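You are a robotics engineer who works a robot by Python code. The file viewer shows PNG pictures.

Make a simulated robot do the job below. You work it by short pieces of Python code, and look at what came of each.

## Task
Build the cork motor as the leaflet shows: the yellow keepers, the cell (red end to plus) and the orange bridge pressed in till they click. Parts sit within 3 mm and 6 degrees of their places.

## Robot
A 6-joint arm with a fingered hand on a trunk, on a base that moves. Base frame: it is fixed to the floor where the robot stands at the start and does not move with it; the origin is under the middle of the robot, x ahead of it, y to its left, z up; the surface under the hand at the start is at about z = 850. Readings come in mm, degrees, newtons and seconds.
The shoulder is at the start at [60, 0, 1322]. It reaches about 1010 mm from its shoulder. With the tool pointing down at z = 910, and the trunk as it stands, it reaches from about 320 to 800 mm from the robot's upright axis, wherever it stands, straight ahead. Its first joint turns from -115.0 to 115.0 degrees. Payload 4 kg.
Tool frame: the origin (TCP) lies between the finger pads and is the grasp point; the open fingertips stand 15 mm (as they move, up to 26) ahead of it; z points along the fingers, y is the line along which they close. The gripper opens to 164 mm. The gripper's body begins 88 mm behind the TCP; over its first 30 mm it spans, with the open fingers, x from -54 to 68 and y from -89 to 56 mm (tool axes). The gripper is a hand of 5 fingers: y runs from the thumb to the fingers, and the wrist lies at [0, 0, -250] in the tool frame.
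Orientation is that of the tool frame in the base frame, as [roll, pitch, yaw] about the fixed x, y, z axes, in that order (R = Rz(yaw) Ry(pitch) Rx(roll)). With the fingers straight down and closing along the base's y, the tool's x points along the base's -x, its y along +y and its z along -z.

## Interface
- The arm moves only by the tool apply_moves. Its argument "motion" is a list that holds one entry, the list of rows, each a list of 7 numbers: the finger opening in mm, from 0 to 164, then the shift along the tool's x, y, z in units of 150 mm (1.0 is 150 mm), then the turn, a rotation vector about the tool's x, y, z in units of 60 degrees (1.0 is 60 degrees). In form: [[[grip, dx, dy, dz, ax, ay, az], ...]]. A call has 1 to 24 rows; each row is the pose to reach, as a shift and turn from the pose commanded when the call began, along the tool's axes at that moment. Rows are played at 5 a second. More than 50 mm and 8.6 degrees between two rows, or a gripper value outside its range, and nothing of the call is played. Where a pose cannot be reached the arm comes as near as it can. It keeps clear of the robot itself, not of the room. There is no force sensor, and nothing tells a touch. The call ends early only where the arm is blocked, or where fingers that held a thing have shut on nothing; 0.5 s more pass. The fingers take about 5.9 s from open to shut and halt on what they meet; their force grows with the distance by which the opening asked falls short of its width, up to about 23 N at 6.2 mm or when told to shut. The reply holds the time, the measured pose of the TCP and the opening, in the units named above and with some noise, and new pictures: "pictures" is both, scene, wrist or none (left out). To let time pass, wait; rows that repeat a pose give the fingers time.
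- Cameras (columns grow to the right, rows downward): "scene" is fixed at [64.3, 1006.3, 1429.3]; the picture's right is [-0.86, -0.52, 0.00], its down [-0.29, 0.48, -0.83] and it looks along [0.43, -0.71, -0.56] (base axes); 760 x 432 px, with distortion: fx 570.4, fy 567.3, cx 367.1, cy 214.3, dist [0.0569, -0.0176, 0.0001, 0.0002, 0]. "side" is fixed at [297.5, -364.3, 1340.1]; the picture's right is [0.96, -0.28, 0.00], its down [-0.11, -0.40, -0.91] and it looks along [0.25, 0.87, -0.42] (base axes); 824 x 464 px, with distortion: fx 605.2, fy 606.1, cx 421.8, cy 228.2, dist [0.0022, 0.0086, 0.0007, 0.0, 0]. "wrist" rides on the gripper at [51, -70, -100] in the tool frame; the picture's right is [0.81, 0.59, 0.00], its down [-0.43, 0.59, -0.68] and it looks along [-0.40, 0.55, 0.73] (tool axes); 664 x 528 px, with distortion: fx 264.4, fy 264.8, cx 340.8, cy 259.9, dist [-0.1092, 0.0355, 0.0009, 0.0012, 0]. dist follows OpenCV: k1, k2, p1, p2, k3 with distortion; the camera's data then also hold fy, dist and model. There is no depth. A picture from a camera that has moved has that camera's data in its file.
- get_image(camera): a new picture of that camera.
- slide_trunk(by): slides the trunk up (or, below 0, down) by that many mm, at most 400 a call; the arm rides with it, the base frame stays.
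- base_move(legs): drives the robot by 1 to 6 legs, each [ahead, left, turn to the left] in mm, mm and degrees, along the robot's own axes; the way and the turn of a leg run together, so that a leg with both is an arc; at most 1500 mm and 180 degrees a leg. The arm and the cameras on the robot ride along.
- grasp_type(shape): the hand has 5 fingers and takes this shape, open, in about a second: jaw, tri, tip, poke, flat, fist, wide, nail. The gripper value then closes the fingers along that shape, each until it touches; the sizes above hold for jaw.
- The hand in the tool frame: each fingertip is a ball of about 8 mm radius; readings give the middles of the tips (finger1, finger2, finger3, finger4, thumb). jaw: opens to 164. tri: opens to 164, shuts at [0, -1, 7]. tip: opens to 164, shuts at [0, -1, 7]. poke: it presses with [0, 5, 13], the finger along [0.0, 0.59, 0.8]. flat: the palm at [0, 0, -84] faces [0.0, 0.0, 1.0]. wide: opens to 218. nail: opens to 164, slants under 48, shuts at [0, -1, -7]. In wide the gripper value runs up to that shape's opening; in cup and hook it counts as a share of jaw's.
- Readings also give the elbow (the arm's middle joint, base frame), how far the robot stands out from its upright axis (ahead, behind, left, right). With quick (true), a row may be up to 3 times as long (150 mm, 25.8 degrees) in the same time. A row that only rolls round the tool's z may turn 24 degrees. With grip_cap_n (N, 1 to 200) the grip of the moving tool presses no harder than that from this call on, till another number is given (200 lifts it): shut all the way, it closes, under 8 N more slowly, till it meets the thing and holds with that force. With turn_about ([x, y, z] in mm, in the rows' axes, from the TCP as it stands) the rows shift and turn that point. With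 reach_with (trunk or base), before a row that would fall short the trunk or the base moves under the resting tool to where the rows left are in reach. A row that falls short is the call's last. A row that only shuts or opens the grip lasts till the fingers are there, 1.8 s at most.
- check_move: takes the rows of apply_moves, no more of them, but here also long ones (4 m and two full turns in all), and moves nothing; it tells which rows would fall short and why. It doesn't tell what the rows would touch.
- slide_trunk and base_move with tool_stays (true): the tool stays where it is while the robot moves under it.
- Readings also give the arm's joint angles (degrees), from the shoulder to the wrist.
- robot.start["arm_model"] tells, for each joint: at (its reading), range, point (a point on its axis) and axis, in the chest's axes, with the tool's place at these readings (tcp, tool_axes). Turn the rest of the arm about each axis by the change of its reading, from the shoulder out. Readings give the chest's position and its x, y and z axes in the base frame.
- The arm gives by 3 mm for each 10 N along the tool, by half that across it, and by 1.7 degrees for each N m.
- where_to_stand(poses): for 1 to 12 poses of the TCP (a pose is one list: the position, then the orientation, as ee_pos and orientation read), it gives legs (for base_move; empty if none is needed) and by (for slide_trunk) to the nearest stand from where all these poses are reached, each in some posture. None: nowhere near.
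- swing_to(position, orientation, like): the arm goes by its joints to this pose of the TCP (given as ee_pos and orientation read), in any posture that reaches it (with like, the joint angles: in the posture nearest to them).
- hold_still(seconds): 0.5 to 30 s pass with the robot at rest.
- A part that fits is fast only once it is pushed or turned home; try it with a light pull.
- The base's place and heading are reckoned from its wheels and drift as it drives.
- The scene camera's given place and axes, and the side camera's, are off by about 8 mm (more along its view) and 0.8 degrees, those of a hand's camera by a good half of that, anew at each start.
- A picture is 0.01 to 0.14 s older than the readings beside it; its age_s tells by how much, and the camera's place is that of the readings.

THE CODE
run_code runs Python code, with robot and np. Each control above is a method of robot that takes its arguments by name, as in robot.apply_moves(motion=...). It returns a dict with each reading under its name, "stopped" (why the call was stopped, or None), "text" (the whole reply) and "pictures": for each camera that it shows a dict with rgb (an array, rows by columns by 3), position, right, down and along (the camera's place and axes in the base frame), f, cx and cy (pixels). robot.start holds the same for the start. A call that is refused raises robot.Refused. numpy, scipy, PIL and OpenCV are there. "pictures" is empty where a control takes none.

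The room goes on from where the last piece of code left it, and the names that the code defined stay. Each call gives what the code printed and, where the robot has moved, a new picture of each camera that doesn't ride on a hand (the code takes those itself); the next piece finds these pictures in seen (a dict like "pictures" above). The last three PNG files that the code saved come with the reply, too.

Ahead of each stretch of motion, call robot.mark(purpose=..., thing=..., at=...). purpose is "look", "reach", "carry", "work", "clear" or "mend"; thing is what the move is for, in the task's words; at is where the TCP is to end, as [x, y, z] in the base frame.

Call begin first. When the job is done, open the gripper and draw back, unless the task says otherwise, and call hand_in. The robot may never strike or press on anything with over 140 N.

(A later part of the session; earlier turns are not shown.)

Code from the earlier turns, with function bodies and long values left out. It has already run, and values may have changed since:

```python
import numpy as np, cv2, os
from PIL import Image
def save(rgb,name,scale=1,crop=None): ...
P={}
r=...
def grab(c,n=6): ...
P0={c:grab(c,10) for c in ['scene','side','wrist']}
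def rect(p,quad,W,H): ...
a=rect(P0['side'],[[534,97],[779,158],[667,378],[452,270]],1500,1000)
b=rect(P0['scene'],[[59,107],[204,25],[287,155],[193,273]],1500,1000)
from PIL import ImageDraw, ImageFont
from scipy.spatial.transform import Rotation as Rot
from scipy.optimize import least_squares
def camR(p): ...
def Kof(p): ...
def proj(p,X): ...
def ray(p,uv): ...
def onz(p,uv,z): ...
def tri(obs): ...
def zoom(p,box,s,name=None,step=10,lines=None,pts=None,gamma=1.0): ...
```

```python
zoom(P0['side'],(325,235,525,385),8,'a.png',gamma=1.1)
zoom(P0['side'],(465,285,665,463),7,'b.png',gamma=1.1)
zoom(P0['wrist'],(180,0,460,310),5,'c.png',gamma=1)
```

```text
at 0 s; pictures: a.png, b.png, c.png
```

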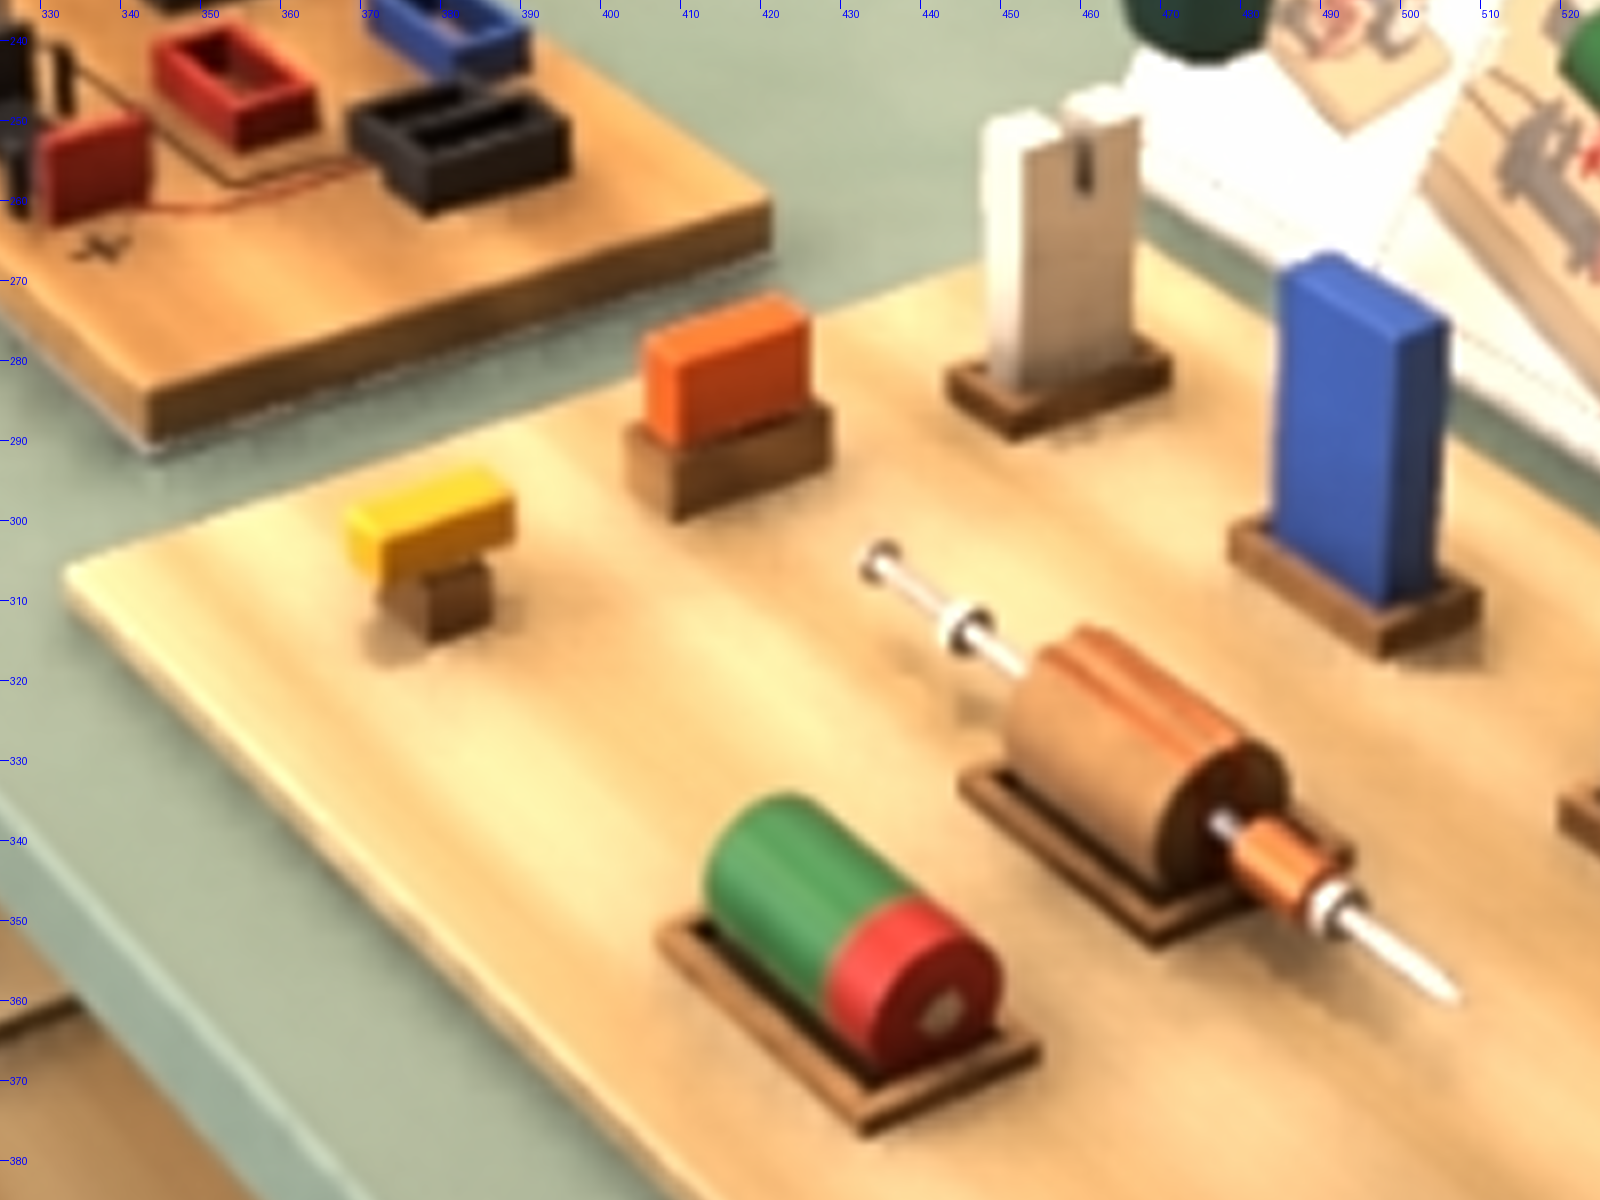

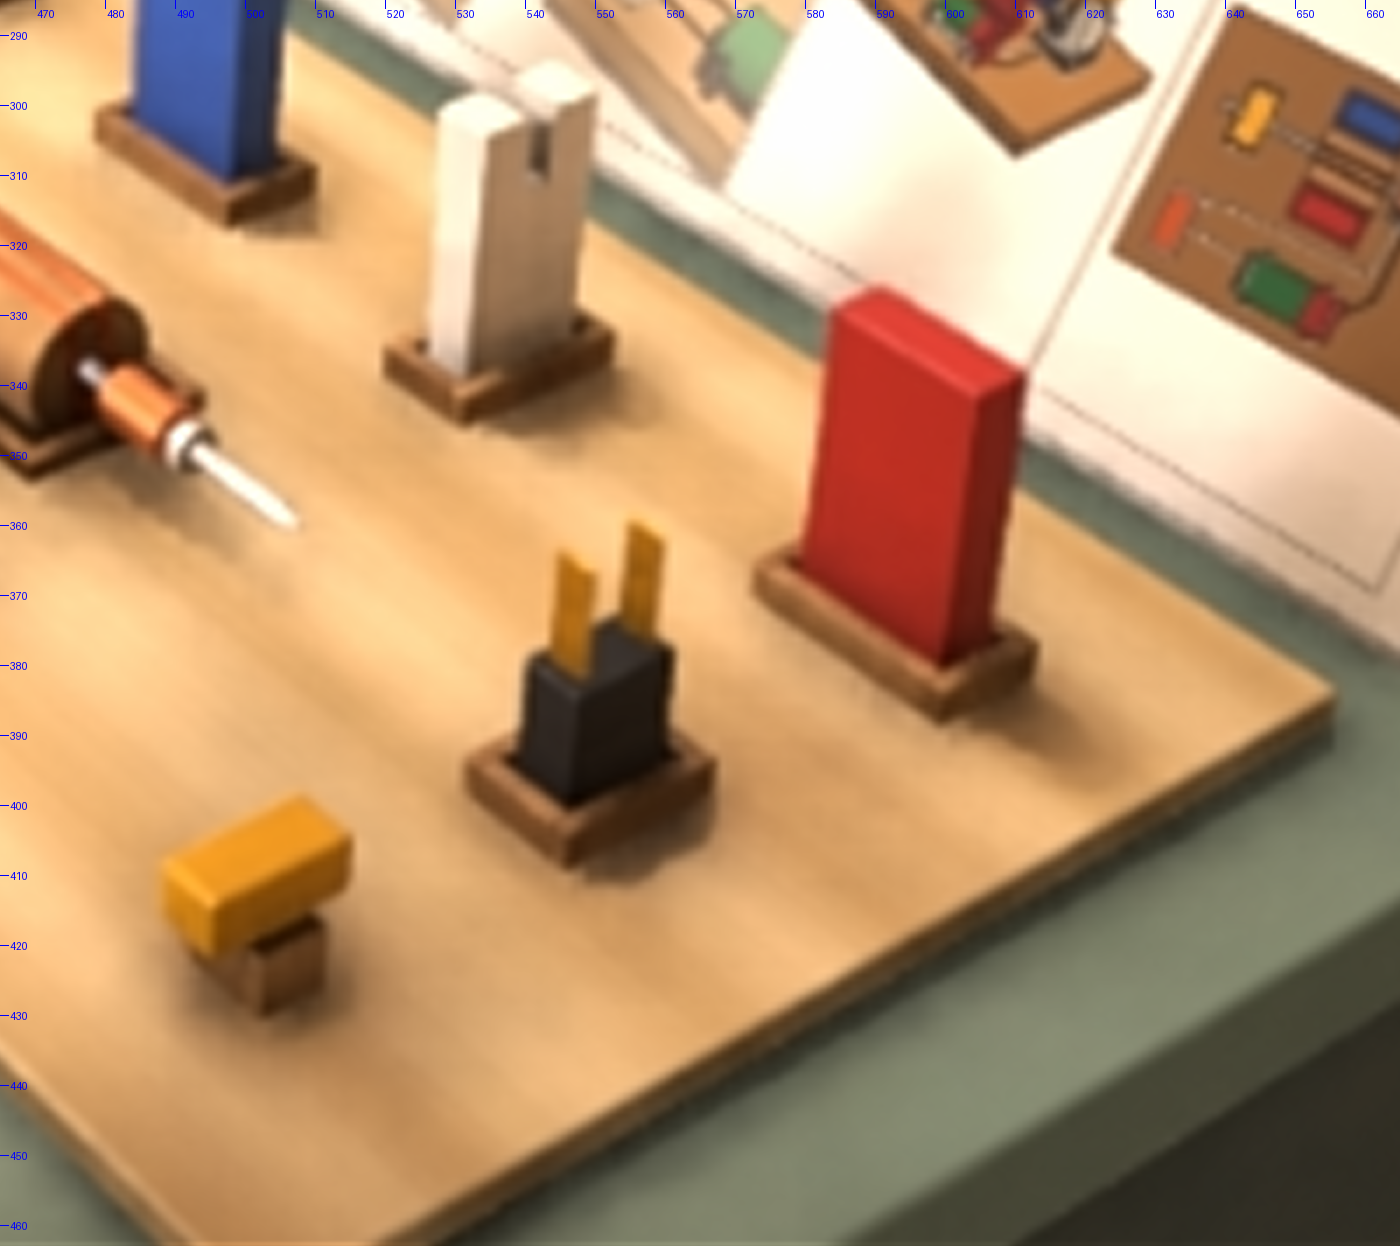

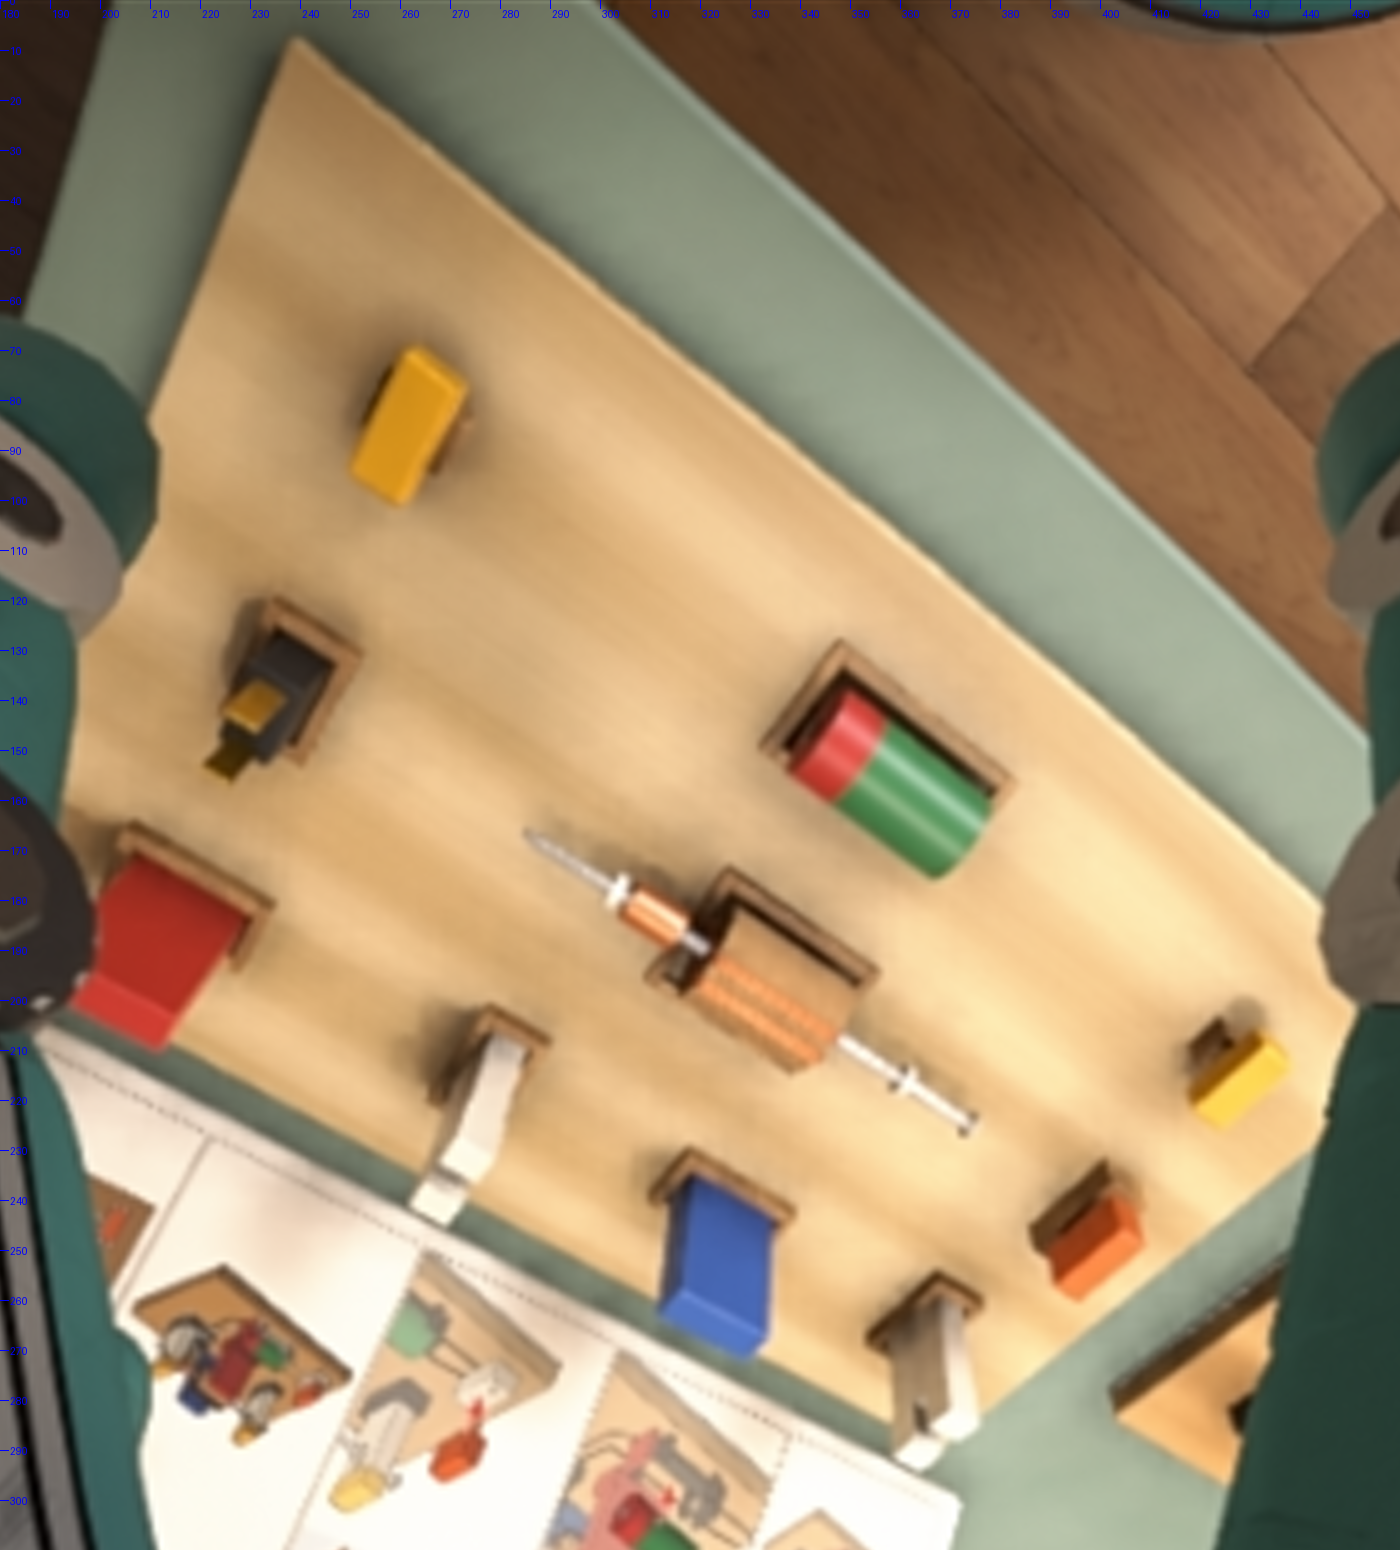

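```python
Z={'sb':('scene',170,265,8),'db':('side',285,215,10),'st':('scene',210,125,7),'dA':('side',325,235,8),'dB':('side',465,285,7),'w':('wrist',180,0,5)}
C={
'b_FR':{'sb':(588,92),'db':(1365,447),'w':(1115,1412)},
'b_NR':{'sb':(1341,222),'db':(585,690)},
'b_NL':{'sb':(962,1088),'db':(90,245)},
't_NL':{'st':(1100,1130),'dA':(62,573)},
't_FR':{'st':(605,195),'dB':(1335,692)},
't_NR':{'st':(1400,290),'w':(297,37)},
'hole_N':{'sb':(875,872),'db':(246,183)},
'hole_F':{'sb':(756,849),'db':(341,160)},
'wh_NR':{'sb':(953,838),'db':(224,216)},
'wh_FR':{'sb':(722,793),'db':(412,166)},
'wh_NL':{'sb':(912,930),'db':(174,180)},
'wh_FL':{'sb':(675,881),'db':(366,128)},
'rs_NL':{'sb':(770,563),'db':(590,255)},
'rs_FL':{'sb':(654,545),'db':(692,228)},
'rs_NR':{'sb':(858,400),'db':(697,337)},
'rs_FR':{'sb':(745,380),'db':(797,308)},
'bs_NL':{'sb':(467,514),'db':(857,180)},
'bs_FL':{'sb':(352,494),'db':(957,156)},
'bs_NR':{'sb':(566,350),'db':(970,259)},
'bs_FR':{'sb':(455,332),'db':(1065,236)},
'red_NR':{'st':(750,78),'dB':(978,397),'w':(170,1026)},
'red_FR':{'st':(706,73),'dB':(1026,373),'w':None},
'red_NL':{'st':(714,127),'dB':(832,307)},
'red_FL':{'st':(668,122),'dB':(880,285)},
'blue_NR':{'st':(520,403),'dA':(1398,338),'w':(668,1297)},
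'blue_FR':{'st':(472,398),'dA':(1450,318),'w':(657,1317)},
'blue_NL':{'st':(473,464),'dA':(1279,270),'w':(768,1340)},
'blue_FL':{'st':(423,458),'dA':(1330,252),'w':(750,1362)},
'tip':{'st':(917,402),'dA':(1461,1000),'w':(524,831)},
'head':{'st':(738,724),'dA':(880,562),'w':(968,1124)},
'cellh_NL':{'st':(1145,675),'dA':(656,932),'w':(1016,781)},
'cellh_NR':{'st':(1193,554),'dA':(864,1118),'w':(840,640)},
'cellh_FR':{'dA':(1042,1047),'w':(760,745)},
'k1_NR':{'st':(1275,277),'dB':(215,905),'w':(411,343)},
'k1_NL':{'st':(1266,303),'dB':(161,862),'w':(468,381)},
'k1_FR':{'st':(1173,268),'dB':(353,836),'w':(349,474)},
'k1_FL':{'st':(1162,294),'dB':(301,794),'w':(402,508)},
'k2_NR':{'st':(1013,846),'dA':(383,540)},
'k2_FR':{'st':(890,830),'dA':(515,493),'w':(1197,1110)},
'k2_NL':{'st':(1001,882),'dA':(345,510),'w':(1291,1064)},
'k2_FL':{'st':(874,866),'dA':(480,464),'w':(1222,1129)},
'br_NR':{'st':(700,797),'dA':(678,362),'w':(1120,1222)},
'br_FR':{'st':(568,780),'dA':(810,313),'w':(1056,1285)},
'br_NL':{'st':(688,828),'dA':(641,336),'w':(1145,1238)},
'br_FL':{'st':(554,808),'dA':(775,290),'w':(1078,1302)},
}
C['red_NL']['w']=(170,1026); del C['red_NR']['w']; C['red_FL']['w']=(158,1051); del C['red_FR']['w']
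OBS={k:{Z[z][0]:np.array([Z[z][1]+uv[0]/Z[z][3],Z[z][2]+uv[1]/Z[z][3]]) for z,uv in v.items()} for k,v in C.items()}
def adj(p,d):
    q=dict(p); R=camR(p)
    q['position']=p['position']+R.T@np.array(d[:3])
    R2=Rot.from_rotvec(np.radians(d[3:6])).as_matrix().T@R
    q['right'],q['down'],q['along']=R2
    return q
names=list(OBS)
X0=np.array([tri([(P0[c],uv) for c,uv in OBS[k].items()])[0] for k in names])
cams=['scene','side','wrist']
sig={'scene':[5,5,8,.5,.5,.5],'side':[5,5,8,.5,.5,.5],'wrist':[2.5,2.5,4,.3,.3,.3]}
def res(x):
    Q={c:adj(P0[c],x[6*i:6*i+6]) for i,c in enumerate(cams)}
    X=x[18:].reshape(-1,3); r=[]
    for k,Xk in zip(names,X):
        for c,uv in OBS[k].items(): r+=list((proj(Q[c],Xk)[0]-uv)/0.4)
    for i,c in enumerate(cams): r+=list(x[6*i:6*i+6]/sig[c])
    D=dict(zip(names,X))
    for g in (['b_FR','b_NR','b_NL'],['t_NL','t_FR','t_NR']):
        for k in g[1:]: r.append((D[k][2]-D[g[0]][2])/0.3)
    return np.array(r)
s=least_squares(res,np.r_[np.zeros(18),X0.ravel()],loss='soft_l1')
print(s.x[:18].reshape(3,6).round(2),s.cost)
Q0={c:adj(P0[c],s.x[6*i:6*i+6]) for i,c in enumerate(cams)}
D=dict(zip(names,s.x[18:].reshape(-1,3)))
for k in names: print(k,D[k].round(1),[ (c,(proj(Q0[c],D[k])[0]-uv).round(1).tolist()) for c,uv in OBS[k].items()])
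cal0=s.x[:18].copy()
```

```text
[[ 0.51  0.14 -3.71 -0.23  0.37 -0.05]
 [ 0.81 -2.04  6.01  0.11  0.72  0.39]
 [-0.35 -0.78 -0.39 -0.08  0.86 -0.01]] 38.8768088205144
b_FR [567.  525.5 860.3] [('scene', [0.2, 0.3]), ('side', [-0.1, 0.2]), ('wrist', [-0.6, 0.4])]
b_NR [423.9 482.  860.3] [('scene', [-0.2, -0.2]), ('side', [-0.2, 0.1])]
b_NL [366.4 672.5 860.2] [('scene', [0.0, -0.0]), ('side', [-0.0, -0.2])]
t_NL [399.2 437.1 849.7] [('scene', [0.1, 0.0]), ('side', [0.0, -0.1])]
t_FR [755.3 139.  849.7] [('scene', [-0.1, -0.2]), ('side', [-0.1, 0.1])]
t_NR [515.9  66.1 849.8] [('scene', [0.1, 0.1]), ('wrist', [-0.0, 0.0])]
hole_N [393.9 656.6 875.6] [('scene', [-0.1, -0.1]), ('side', [-0.1, 0.1])]
hole_F [412.3 662.3 875.4] [('scene', [0.0, 0.0]), ('side', [0.0, -0.0])]
wh_NR [388.2 644.9 874.9] [('scene', [-0.2, -0.1]), ('side', [-0.3, 0.2])]
wh_FR [424.2 656.2 875.2] [('scene', [-0.0, -0.0]), ('side', [-0.1, 0.0])]
wh_NL [382.1 662.5 875.5] [('scene', [0.1, 0.0]), ('side', [0.1, -0.1])]
wh_FL [418.6 673.8 876. ] [('scene', [0.0, 0.0]), ('side', [0.0, -0.0])]
rs_NL [449.7 613.2 873.6] [('scene', [0.1, 0.1]), ('side', [0.2, -0.1])]
rs_FL [469.2 619.5 873.2] [('scene', [0.1, 0.1]), ('side', [0.1, -0.1])]
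rs_NR [461.4 575.3 873.4] [('scene', [0.1, 0.0]), ('side', [0.1, -0.1])]
rs_FR [480.8 581.6 873.6] [('scene', [0.2, 0.2]), ('side', [0.3, -0.2])]
bs_NL [501.2 629.8 873.2] [('scene', [-0.2, -0.2]), ('side', [-0.3, 0.2])]
bs_FL [521.3 635.7 872.7] [('scene', [-0.2, -0.2]), ('side', [-0.3, 0.2])]
bs_NR [513.4 591.3 873.3] [('scene', [-0.1, -0.1]), ('side', [-0.2, 0.2])]
bs_FR [532.9 597.5 872.8] [('scene', [0.1, 0.1]), ('side', [0.1, -0.1])]
red_NR [684.8 156.6 915.2] [('scene', [-0.1, -0.2]), ('side', [-0.1, 0.1])]
red_FR [697.1 160.8 915. ] [('scene', [0.0, 0.0]), ('side', [0.0, -0.0])]
red_NL [675.7 188.5 915.3] [('scene', [-0.4, -0.1]), ('side', [0.1, -0.2]), ('wrist', [0.1, -1.3])]
red_FL [687.4 192.4 914.7] [('scene', [0.2, 0.3]), ('side', [-0.2, 0.1]), ('wrist', [-0.3, 0.3])]
blue_NR [628.5 338.8 915.7] [('scene', [-0.4, -0.3]), ('side', [0.3, -0.1]), ('wrist', [2.3, -1.1])]
blue_FR [640.2 342.9 915.5] [('scene', [-0.2, -0.3]), ('side', [0.1, 0.1]), ('wrist', [0.3, -0.2])]
blue_NL [618.3 369.6 916.1] [('scene', [0.0, 0.2]), ('side', [0.3, -0.6]), ('wrist', [0.1, -0.4])]
blue_FL [629.8 374.2 915.9] [('scene', [0.2, 0.5]), ('side', [-0.1, -0.7]), ('wrist', [-0.4, -0.1])]
tip [588.7 217.6 865.9] [('scene', [-0.0, -0.0]), ('side', [-0.2, 0.1]), ('wrist', [-0.2, 0.1])]
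head [541.3 370.1 866.1] [('scene', [0.3, 0.2]), ('side', [0.2, -0.1]), ('wrist', [0.0, 0.1])]
cellh_NL [475.1 287.3 855.2] [('scene', [0.0, 0.2]), ('side', [0.2, -0.2]), ('wrist', [0.1, -0.2])]
cellh_NR [493.2 230.1 854.9] [('scene', [0.2, -0.2]), ('side', [0.3, 0.2]), ('wrist', [0.3, 0.2])]
cellh_FR [526.  239.5 854.8] [('side', [-0.0, 0.0]), ('wrist', [-0.0, 0.0])]
k1_NR [529.6 119.7 875.7] [('scene', [0.1, 0.1]), ('side', [-0.2, 0.0]), ('wrist', [-0.3, 0.2])]
k1_NL [525.4 132.2 874.8] [('scene', [0.3, -0.1]), ('side', [-0.5, 0.2]), ('wrist', [-0.5, 0.4])]
k1_FR [558.5 129.2 874.8] [('scene', [-0.2, 0.1]), ('side', [0.2, -0.2]), ('wrist', [0.2, -0.3])]
k1_FL [554.7 141.6 873.9] [('scene', [-0.1, -0.1]), ('side', [-0.0, 0.1]), ('wrist', [0.0, 0.0])]
k2_NR [451.6 388.4 876. ] [('scene', [0.0, 0.0]), ('side', [0.0, -0.0])]
k2_FR [478.7 398.6 876.4] [('scene', [-0.0, 0.1]), ('side', [-0.2, -0.6]), ('wrist', [-0.4, -0.3])]
k2_NL [447.5 401.1 875.7] [('scene', [-0.3, -0.1]), ('side', [0.2, 0.0]), ('wrist', [0.4, -0.2])]
k2_FL [475.1 410.9 875.5] [('scene', [-0.0, 0.0]), ('side', [-0.1, -0.2]), ('wrist', [-0.1, -0.2])]
br_NR [516.5 419.5 885. ] [('scene', [0.2, -0.0]), ('side', [0.1, 0.3]), ('wrist', [0.1, 0.7])]
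br_FR [545.9 430.4 885.5] [('scene', [0.2, 0.0]), ('side', [-0.1, 0.2]), ('wrist', [-0.2, 0.5])]
br_NL [512.3 430.3 884.8] [('scene', [0.1, -0.1]), ('side', [0.2, 0.8]), ('wrist', [0.3, 0.5])]
br_FL [542.4 440.9 885.7] [('scene', [-0.1, -0.1]), ('side', [0.1, 0.2]), ('wrist', [0.3, 0.0])]
at 0 s; pictures: none, as the robot has not moved
```

```python
L=[robot.get_image(camera='wrist') for i in range(8)]
print(L[0]['text'], L[0]['taken'])
for r in L: p=r['pictures']['wrist']; print(p['position'],p['right'],p['along'],p['age_s'])
poses=[[612,150,885,180,0,197],[476,660,930,180,0,197],[403,660,900,180,0,197],[686,175,920,180,0,107],[517,613,980,180,0,107],[463,400,880,180,0,197]]
print(robot.where_to_stand(poses=poses))
zoom(P0['side'],(345,0,555,255),5,'a.png',gamma=0.8)
zoom(P0['scene'],(315,0,460,115),9,'b.png',gamma=0.8)
zoom(P0['side'],(480,150,780,380),5,'c.png',gamma=1.5)
```

```text
taken 
[ 447.6  143.9 1208.4] [-8.087e-01  5.882e-01 -4.000e-04] [ 0.3972  0.5454 -0.7381] 0.048
[ 447.6  143.9 1208.4] [-8.087e-01  5.882e-01 -4.000e-04] [ 0.3972  0.5454 -0.7381] 0.048
[ 447.6  143.9 1208.4] [-8.087e-01  5.882e-01 -4.000e-04] [ 0.3972  0.5454 -0.7381] 0.048
[ 447.6  143.9 1208.4] [-8.087e-01  5.882e-01 -4.000e-04] [ 0.3972  0.5454 -0.7381] 0.048
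[ 447.6  143.9 1208.4] [-8.087e-01  5.882e-01 -4.000e-04] [ 0.3972  0.5454 -0.7381] 0.048
[ 447.6  143.9 1208.4] [-8.087e-01  5.882e-01 -4.000e-04] [ 0.3972  0.5454 -0.7381] 0.048
[ 447.6  143.9 1208.4] [-8.087e-01  5.882e-01 -4.000e-04] [ 0.3972  0.5454 -0.7381] 0.048
[ 447.6  143.9 1208.4] [-8.087e-01  5.882e-01 -4.000e-04] [ 0.3972  0.5454 -0.7381] 0.048
{'stopped': None, 'text': 'legs: [[75.0, 150.0, 0.0]]\nby: 0.0', 'legs': [[75.0, 150.0, 0.0]], 'by': 0.0, 'pictures': {}}
at 0 s; pictures: scene, side, a.png, b.png, c.png
```

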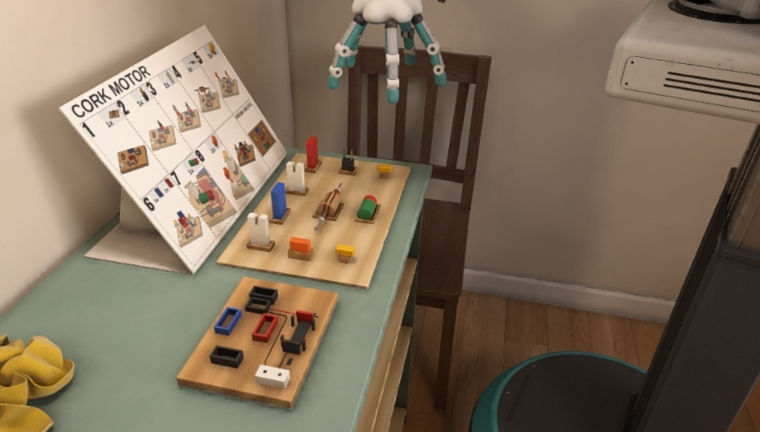

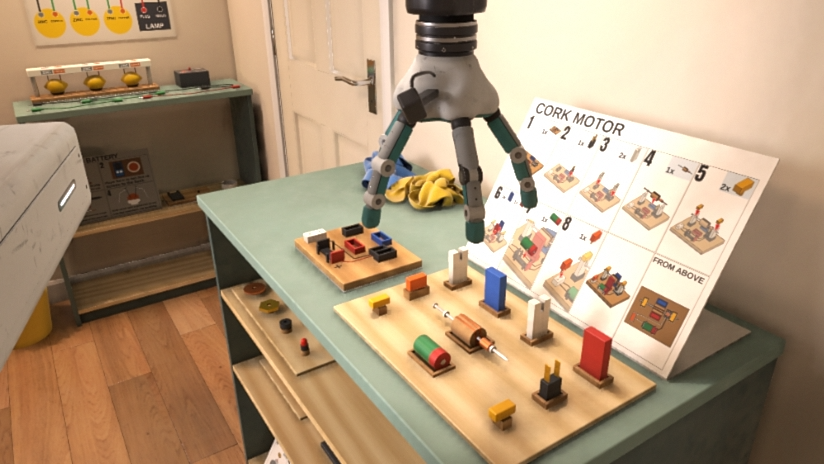

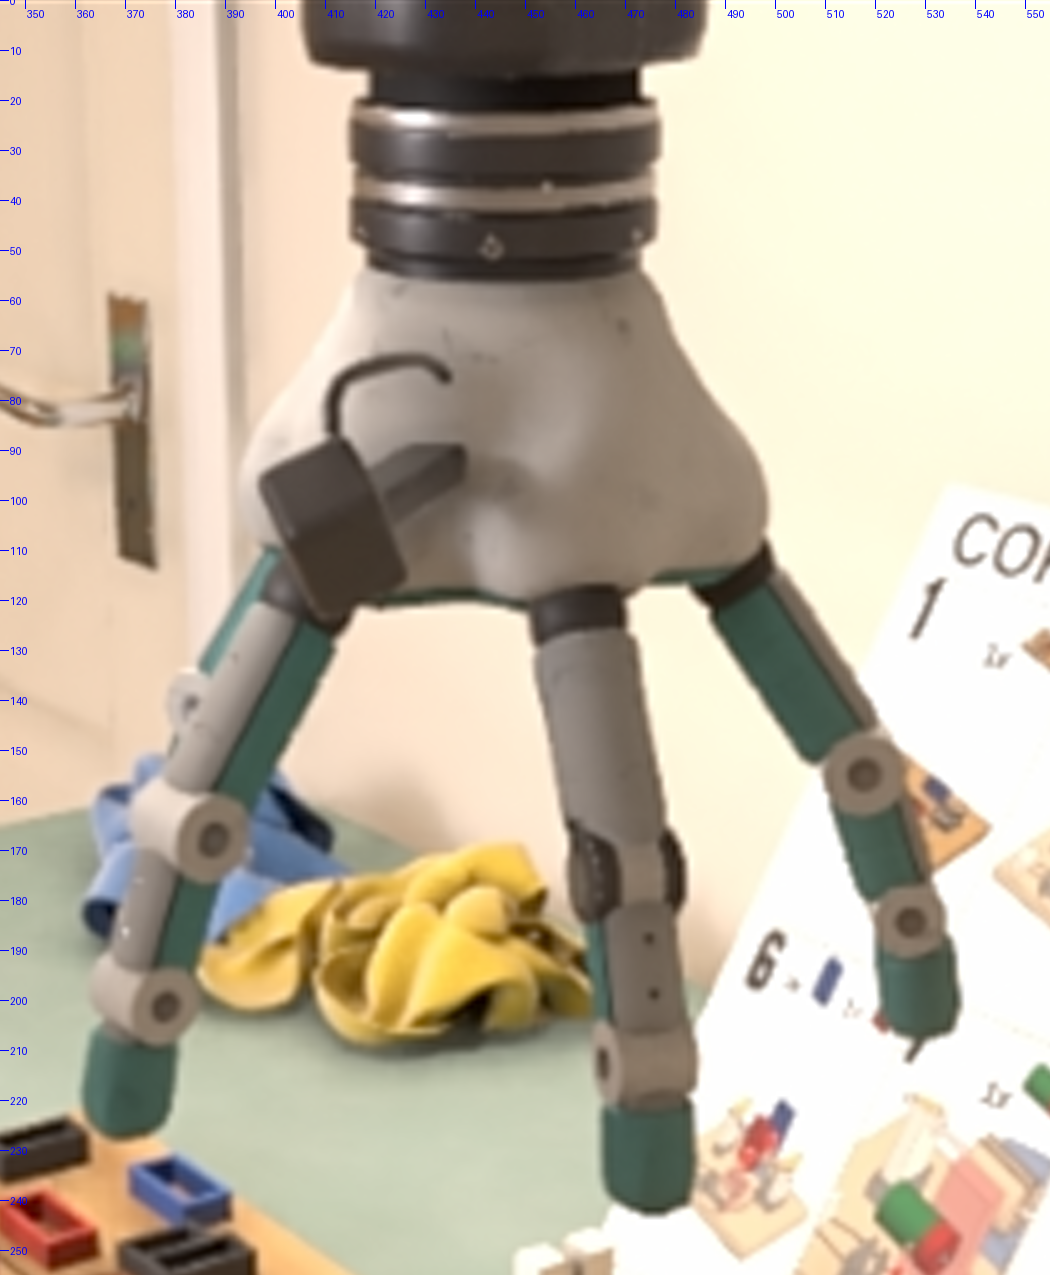

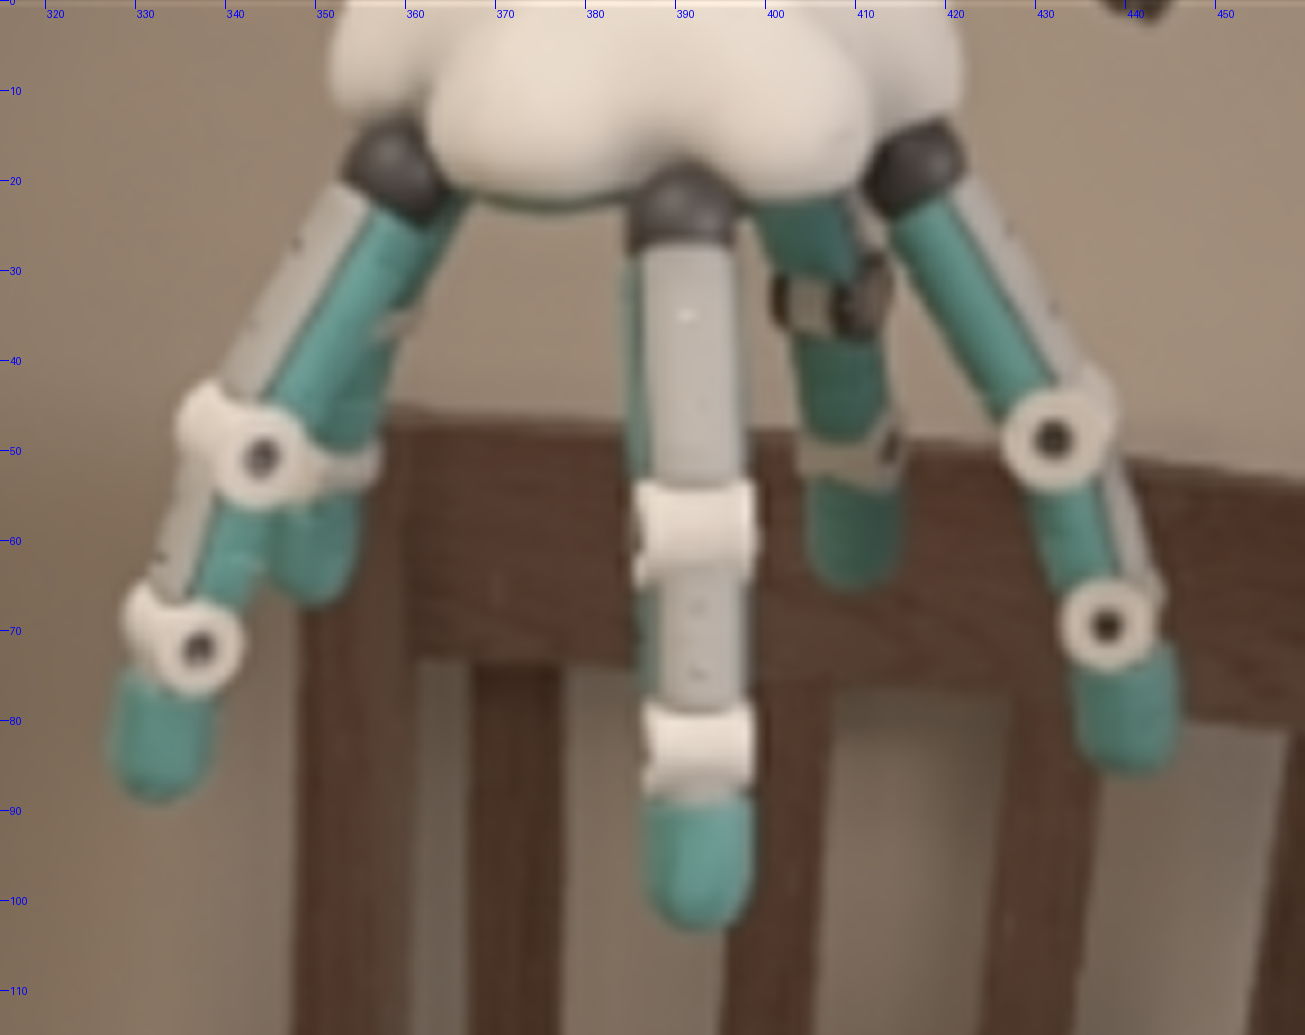

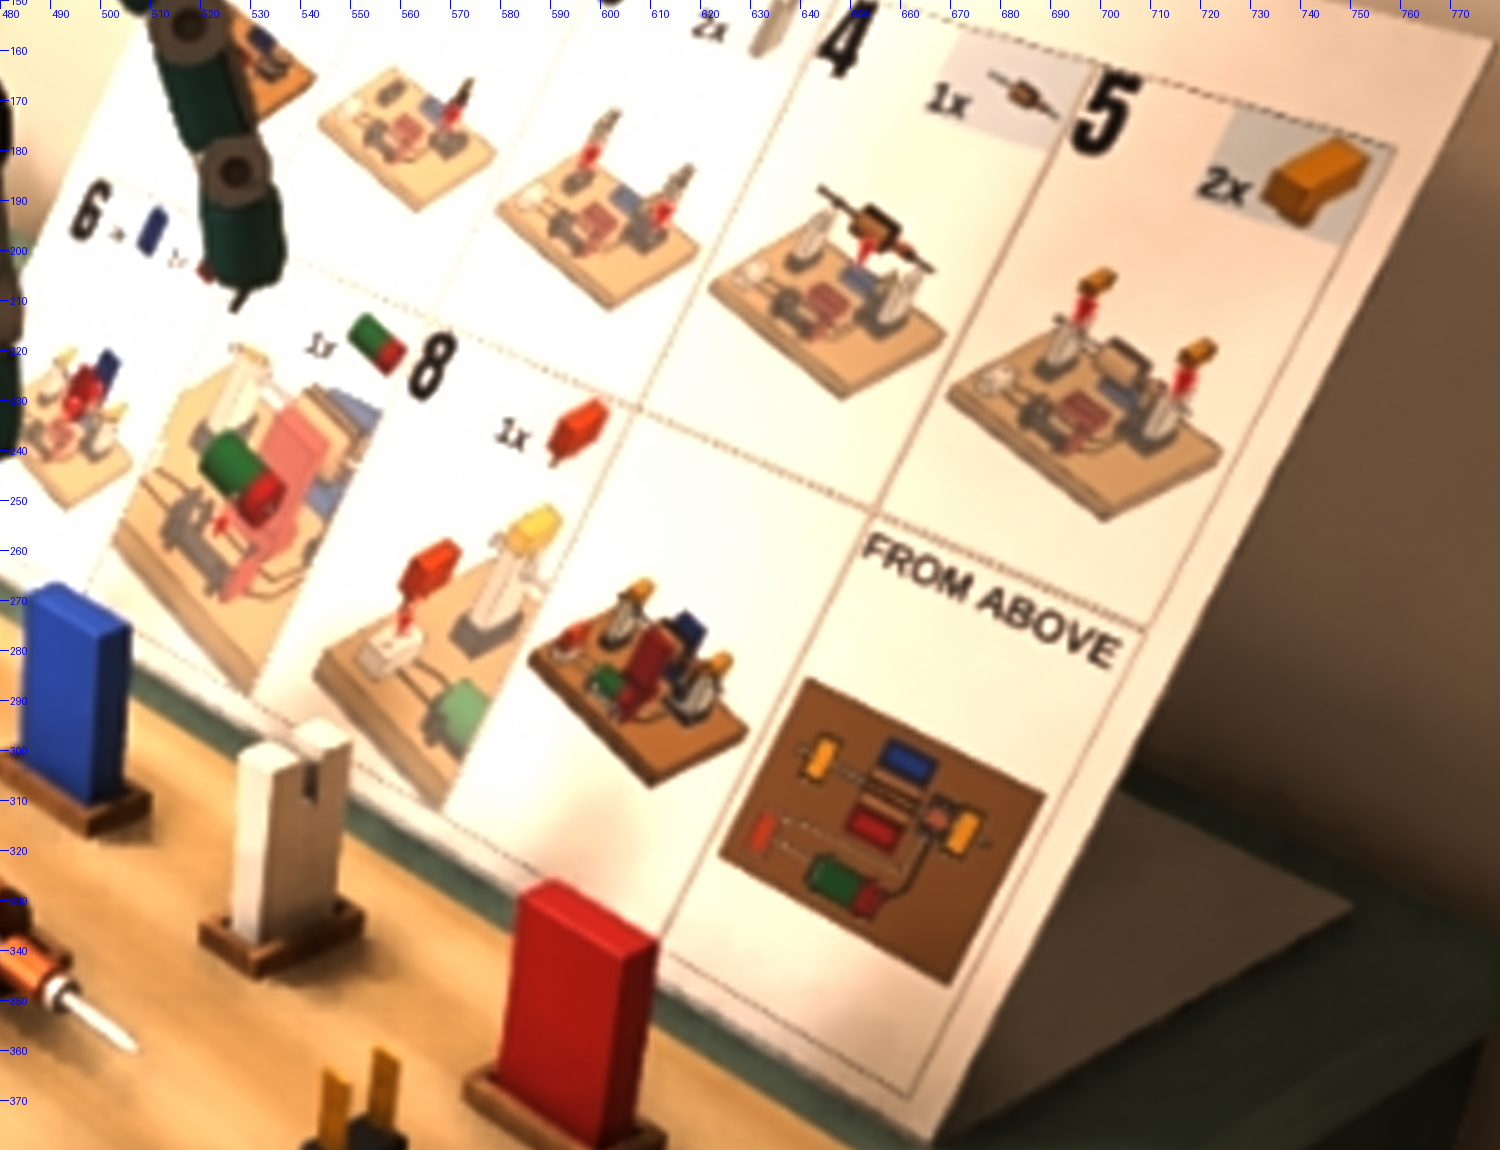

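```python
robot.mark(purpose='reach',thing='brush block (stand where tray and board are in reach)',at=[518,443,1108])
r=robot.base_move(legs=[[20,230,0]])
print(r['text'])
r=robot.grasp_type(shape='tri')
print(r['text'])
R1=r
P1={c:grab(c,2) for c in cams}
save(P1['wrist']['rgb'],'a.png',2)
```

```text
t: 2.2
ee_pos: [519.2, 446.9, 1107.7]
orientation: [-179.7, 0.0, -179.9]
opening: 164.0
shape: jaw
fingertips: [[85.2, -28.0, 6.9], [52.9, 73.1, 7.5], [-52.9, 73.4, 6.6], [-85.1, -28.0, 6.9], [-0.4, -89.4, 6.7]]
joint angles: [-25.8, 24.3, 0.0, 112.6, 0.0, 43.1, -64.2]
elbow: [243.9, 312.4, 1628.4]
trunk travel left (down, up): [-850.0, 140.0]
robot x, y, heading: [21.7, 235.6, 0.1]
stands out: [595.0, 316.0, 309.0, 308.0]
chest position: [24.0, 235.5, 1321.9]
chest axes: [[1.0, 0.0011, -0.0013], [-0.0011, 1.0, -0.0021], [0.0013, 0.0021, 1.0]]
t: 3.1
ee_pos: [519.5, 446.3, 1106.7]
orientation: [-179.8, 0.0, -179.9]
opening: 164.0
shape: tri
fingertips: [[110.0, -36.3, -8.4], [52.9, 73.1, 7.5], [-52.9, 73.4, 6.6], [-111.6, -36.3, -9.9], [-0.4, -89.4, 6.7]]
joint angles: [-25.8, 24.3, 0.0, 112.7, 0.0, 43.1, -64.2]
elbow: [243.9, 312.4, 1628.4]
trunk travel left (down, up): [-850.0, 140.0]
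robot x, y, heading: [21.7, 235.6, 0.1]
stands out: [623.0, 316.0, 308.0, 308.0]
chest position: [23.7, 235.8, 1320.5]
chest axes: [[1.0, 0.001, -0.0013], [-0.001, 1.0, -0.0016], [0.0013, 0.0016, 1.0]]
at 3 s; pictures: scene, side, a.png
```

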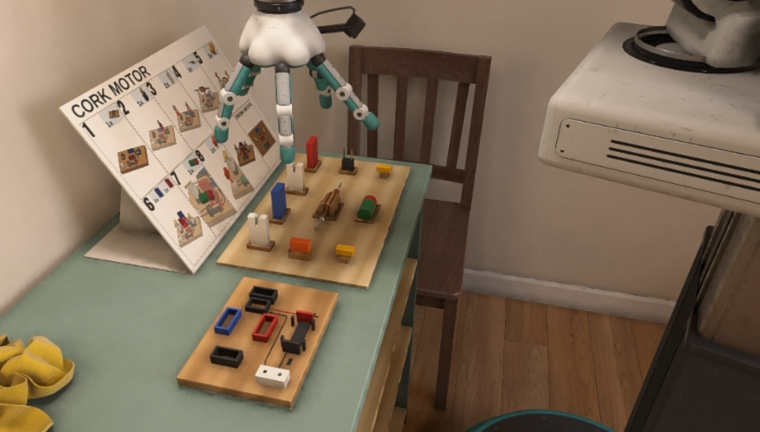

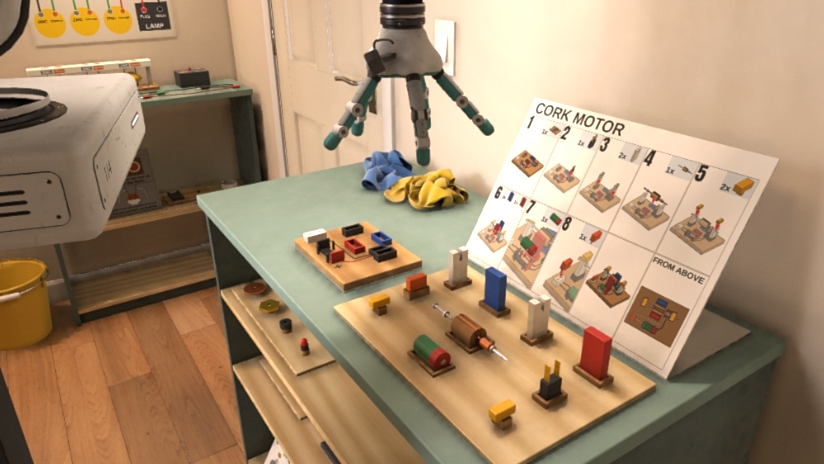

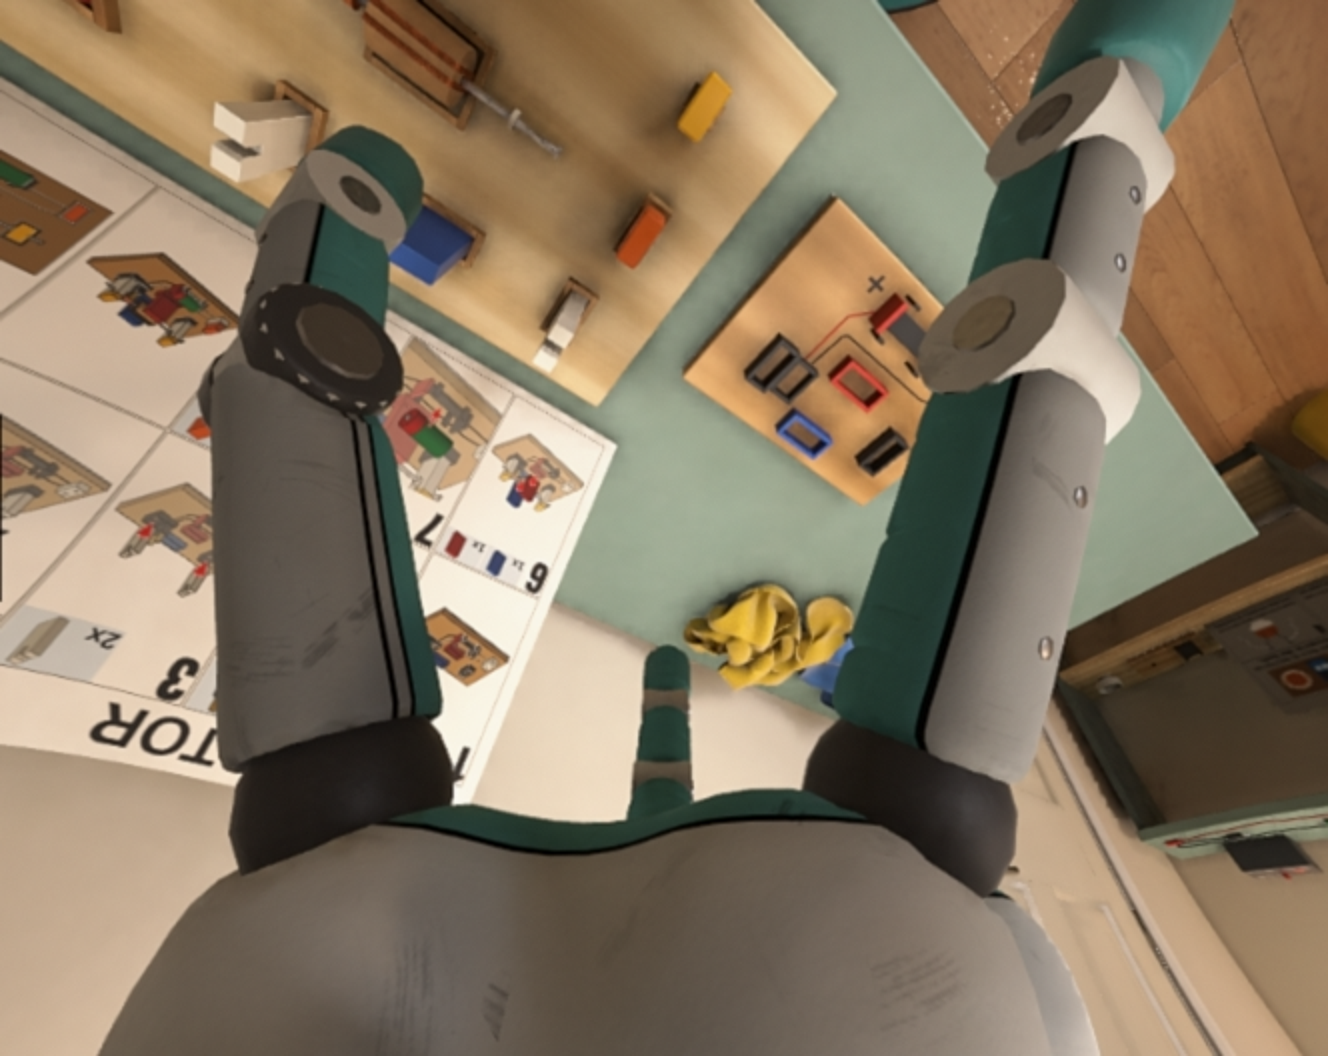

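```python
def T(**kw):
    return tri([(Q0[Z[z][0]],np.array([Z[z][1]+uv[0]/Z[z][3],Z[z][2]+uv[1]/Z[z][3]])) for z,uv in kw.items()])[0]
def Oz(z,uv,h): return onz(Q0[Z[z][0]],[Z[z][1]+uv[0]/Z[z][3],Z[z][2]+uv[1]/Z[z][3]],h)[0]
def Rz(a): return Rot.from_euler('z',a,degrees=True).as_matrix()
Bc=(D['b_FR']+D['b_NL'])/2; Tc=(D['t_FR']+D['t_NL'])/2
print(Bc,Tc)
fb=lambda X:((X-Bc)@Rz(16.85)).round(1); ft=lambda X:((X-Tc)@Rz(17.2)).round(1)
for k in names: print(k, fb(D[k]) if k[:2] in('b_','ho','wh','rs','bs') else ft(D[k]))
print('Lsock',fb(T(sb=(541,755),db=(562,122))),fb(T(sb=(314,720),db=(738,78))),fb(T(sb=(580,680),db=(607,150))),fb(T(sb=(366,640),db=(780,113))))
print('Rsock',fb(T(sb=(858,193),db=(935,403))),fb(T(sb=(668,160),db=(1115,352))),fb(T(sb=(628,232),db=(1058,308))))
print('Bsock',fb(T(sb=(770,352),db=(833,338))),fb(Oz('sb',(596,325),869.5)),fb(Oz('sb',(808,280),869.5)))
print('redwall',fb(T(sb=(1147,380),db=(462,380))),fb(T(sb=(1008,356),db=(586,346))))
print('blackwall',fb(T(sb=(1035,628),db=(315,257))),fb(T(sb=(890,603),db=(432,228))))
print('pins',fb(Oz('sb',(975,489),860.3)),fb(Oz('sb',(1143,518),860.3)),fb(Oz('sb',(1070,684),860.3)),fb(Oz('db',(482,340),860.3)),fb(T(sb=(895,563),db=(478,256))))
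print('post1',ft(T(st=(657,262),dB=(485,137))),ft(T(st=(541,252),dB=(597,94))),ft(T(st=(644,286),dB=(440,110))),ft(T(st=(529,275),dB=(552,60))))
print('post2',ft(T(st=(404,626),dA=(1024,150))),ft(T(st=(277,612),dA=(1143,112))),ft(T(st=(386,662),dA=(984,125))),ft(T(st=(258,645),dA=(1101,85))))
print('post1h',ft(T(st=(688,437),dB=(461,398))),ft(T(st=(662,477),dB=(382,348))),ft(Oz('dB',(616,331),856)))
print('post2h',ft(T(st=(451,808),dA=(1012,412))),ft(T(st=(415,866),dA=(943,371))),ft(Oz('dA',(1173,357),856)))
print('brush',ft(T(st=(1008,232),dB=(574,690))),ft(T(st=(996,262),dB=(526,660))),ft(T(st=(930,226),dB=(676,648))))
print('brushh',ft(T(st=(1030,293),dB=(568,838))),ft(T(st=(1010,333),dB=(464,765))),ft(Oz('dB',(718,763),856)))
print('strips',ft(T(st=(990,171),dB=(578,561),w=(239,720))),ft(T(st=(935,166),dB=(647,530),w=(218,775))))
print('redh',ft(T(st=(779,252),dB=(940,693))),ft(T(st=(731,316),dB=(752,566))),ft(Oz('dB',(1040,645),856)))
print('blueh',ft(T(st=(562,581),dA=(1382,631))),ft(T(st=(503,675),dA=(1227,530))),ft(Oz('dA',(1484,590),856)))
print('roth',ft(T(st=(935,545),dA=(1156,932),w=(729,868))),ft(T(st=(878,655),dA=(958,775),w=(880,971))),ft(Oz('w',(644,975),855)))
print('collars',ft(T(st=(778,657),dA=(965,628),w=(906,1081))),ft(T(st=(893,452),dA=(1335,908),w=(617,890))))
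print('cork',ft(T(dA=(1216,820),w=(706,947))),ft(T(st=(808,597),w=(842,1042))))
print('cell',ft(Oz('dA',(935,1005),863)),ft(Oz('st',(1076,622),863)))
print('brh',ft(T(st=(718,863),dA=(675,457))),ft(T(st=(700,903),dA=(624,430))),ft(Oz('dA',(833,403),865)))
print('k1h',ft(Oz('dB',(262,1018),849.8)),ft(Oz('dB',(326,985),849.8)),ft(Oz('st',(1184,366),849.8)),ft(Oz('st',(1234,373),849.8)))
print('leaf',[ft(tri([(Q0['scene'],np.array(a)),(Q0['side'],np.array(b))])[0]) for a,b in [((59,107),(534,97)),((204,25),(779,158)),((286,152),(667,378))]],ft(onz(Q0['scene'],(193,273),846)[0]))
```

```text
[466.68934374 598.98851302 860.24600274] [577.27718702 288.00837738 849.74336002]
b_FR [ 74.7 -99.4   0. ]
b_NR [-74.8 -99.6   0. ]
b_NL [-74.7  99.4  -0. ]
t_NL [-126.  195.    0.]
t_FR [ 126. -195.   -0.]
t_NR [-124.2 -193.9    0. ]
hole_N [-52.9  76.3  15.3]
hole_F [-33.7  76.4  15.2]
wh_NR [-61.8  66.6  14.7]
wh_FR [-24.1  67.1  14.9]
wh_NL [-62.6  85.3  15.2]
wh_FL [-24.4  85.6  15.8]
rs_NL [-12.1  18.5  13.3]
rs_FL [ 8.4 18.9 13. ]
rs_NR [-11.9 -21.1  13.2]
rs_FR [  8.5 -20.7  13.3]
bs_NL [41.9 19.5 13. ]
bs_FL [62.9 19.3 12.5]
bs_NR [ 42.4 -20.9  13.1]
bs_FR [ 62.9 -20.6  12.6]
red_NR [  63.9 -157.3   65.5]
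red_FR [  76.8 -156.9   65.3]
red_NL [  64.6 -124.2   65.6]
red_FL [  77.  -123.9   65. ]
blue_NR [64.  33.3 65.9]
blue_FR [76.4 33.8 65.8]
blue_NL [63.3 65.8 66.4]
blue_FL [75.7 66.9 66.1]
tip [ -9.9 -70.6  16.2]
head [-10.1  89.1  16.4]
cellh_NL [-97.9  29.5   5.5]
cellh_NR [-97.4 -30.4   5.2]
cellh_FR [-63.3 -31.1   5. ]
k1_NR [ -95.3 -146.7   26. ]
k1_NL [ -95.6 -133.5   25.1]
k1_FR [ -64.9 -146.1   25.1]
k1_FL [ -64.9 -133.1   24.1]
k2_NR [-90.4 133.1  26.2]
k2_FR [-61.5 134.8  26.6]
k2_NL [-90.5 146.4  25.9]
k2_FL [-61.3 147.6  25.8]
br_NR [-19.2 143.6  35.3]
br_FR [ 12.1 145.3  35.8]
br_NL [-20.  155.2  35.1]
br_FL [ 11.9 156.3  35.9]
Lsock [ 6.4 67.2 15.8] [44.3 68.5 15.1] [ 7.3 51.2 15.8] [43.9 51.  14.7]
Rsock [  7.3 -69.6  15.1] [ 43.6 -69.4  15. ] [ 43.4 -49.9  15.1]
Bsock [  9.  -31.   10.9] [ 41.8 -31.5   9.3] [  9.9 -51.4   9.3]
redwall [-61.1 -29.8  21.8] [-36.9 -29.2  21.7]
blackwall [-61.4  28.2  21.5] [-37.7  28.9  21.1]
pins [-33.3 -18.    0.1] [-63.6 -18.4   0.1] [-63.9  20.2   0.1] [-32.5  22.8   0.1] [-34.2  18.3  18.8]
post1 [ 54.5 -46.9  64.3] [ 86.3 -45.6  63.1] [ 54.2 -34.6  63.9] [ 85.7 -32.9  63.8]
post2 [ 54.6 133.4  64.3] [ 85.1 134.7  63.8] [ 54.2 146.8  63.7] [ 84.5 148.1  64. ]
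post1h [ 50.4 -50.3   8.2] [ 50.2 -28.5   7.9] [ 94.6 -48.7   6.3]
post2h [ 49.8 129.2   9.5] [ 49.7 151.8   8.5] [ 93.6 133.2   6.3]
brush [ -16.2 -145.5   31.4] [ -15.4 -133.    28.5] [   7.3 -146.1   30. ]
brushh [ -21.2 -152.3    7.8] [ -21.7 -128.4    7.3] [  14.9 -151.8    6.3]
strips [ -12.4 -140.5   53.2] [   3.6 -140.1   52.6]
redh [  59.2 -161.4    6.8] [  59.4 -118.     7.7] [  86.2 -161.7    6.3]
blueh [58.6 27.8  8.8] [58.1 71.9  8.4] [86.6 31.1  6.3]
roth [-29.6 -17.5   5.3] [-30.2  37.2   5.9] [ 12.7 -18.2   5.3]
collars [-11.4  61.5  17.9] [-11.3 -41.5  17.4]
cork [-12.  -11.8  17.9] [-11.6  37.   20.8]
cell [-77.6 -21.4  13.3] [-77.6  20.9  13.3]
brh [-21.5 142.4  16. ] [-22.7 157.7  15.5] [ 16.8 143.8  15.3]
k1h [-8.560e+01 -1.494e+02  1.000e-01] [-7.210e+01 -1.495e+02  1.000e-01] [-7.140e+01 -1.347e+02  1.000e-01] [-8.630e+01 -1.343e+02  1.000e-01]
leaf [array([295.8, 227.3, 262.1]), array([ 297.3, -194.2,  261. ]), array([ 149.6, -194.8,   -1.3])] [150.  224.7  -3.7]
at 3 s; pictures: none, as the robot has not moved
```

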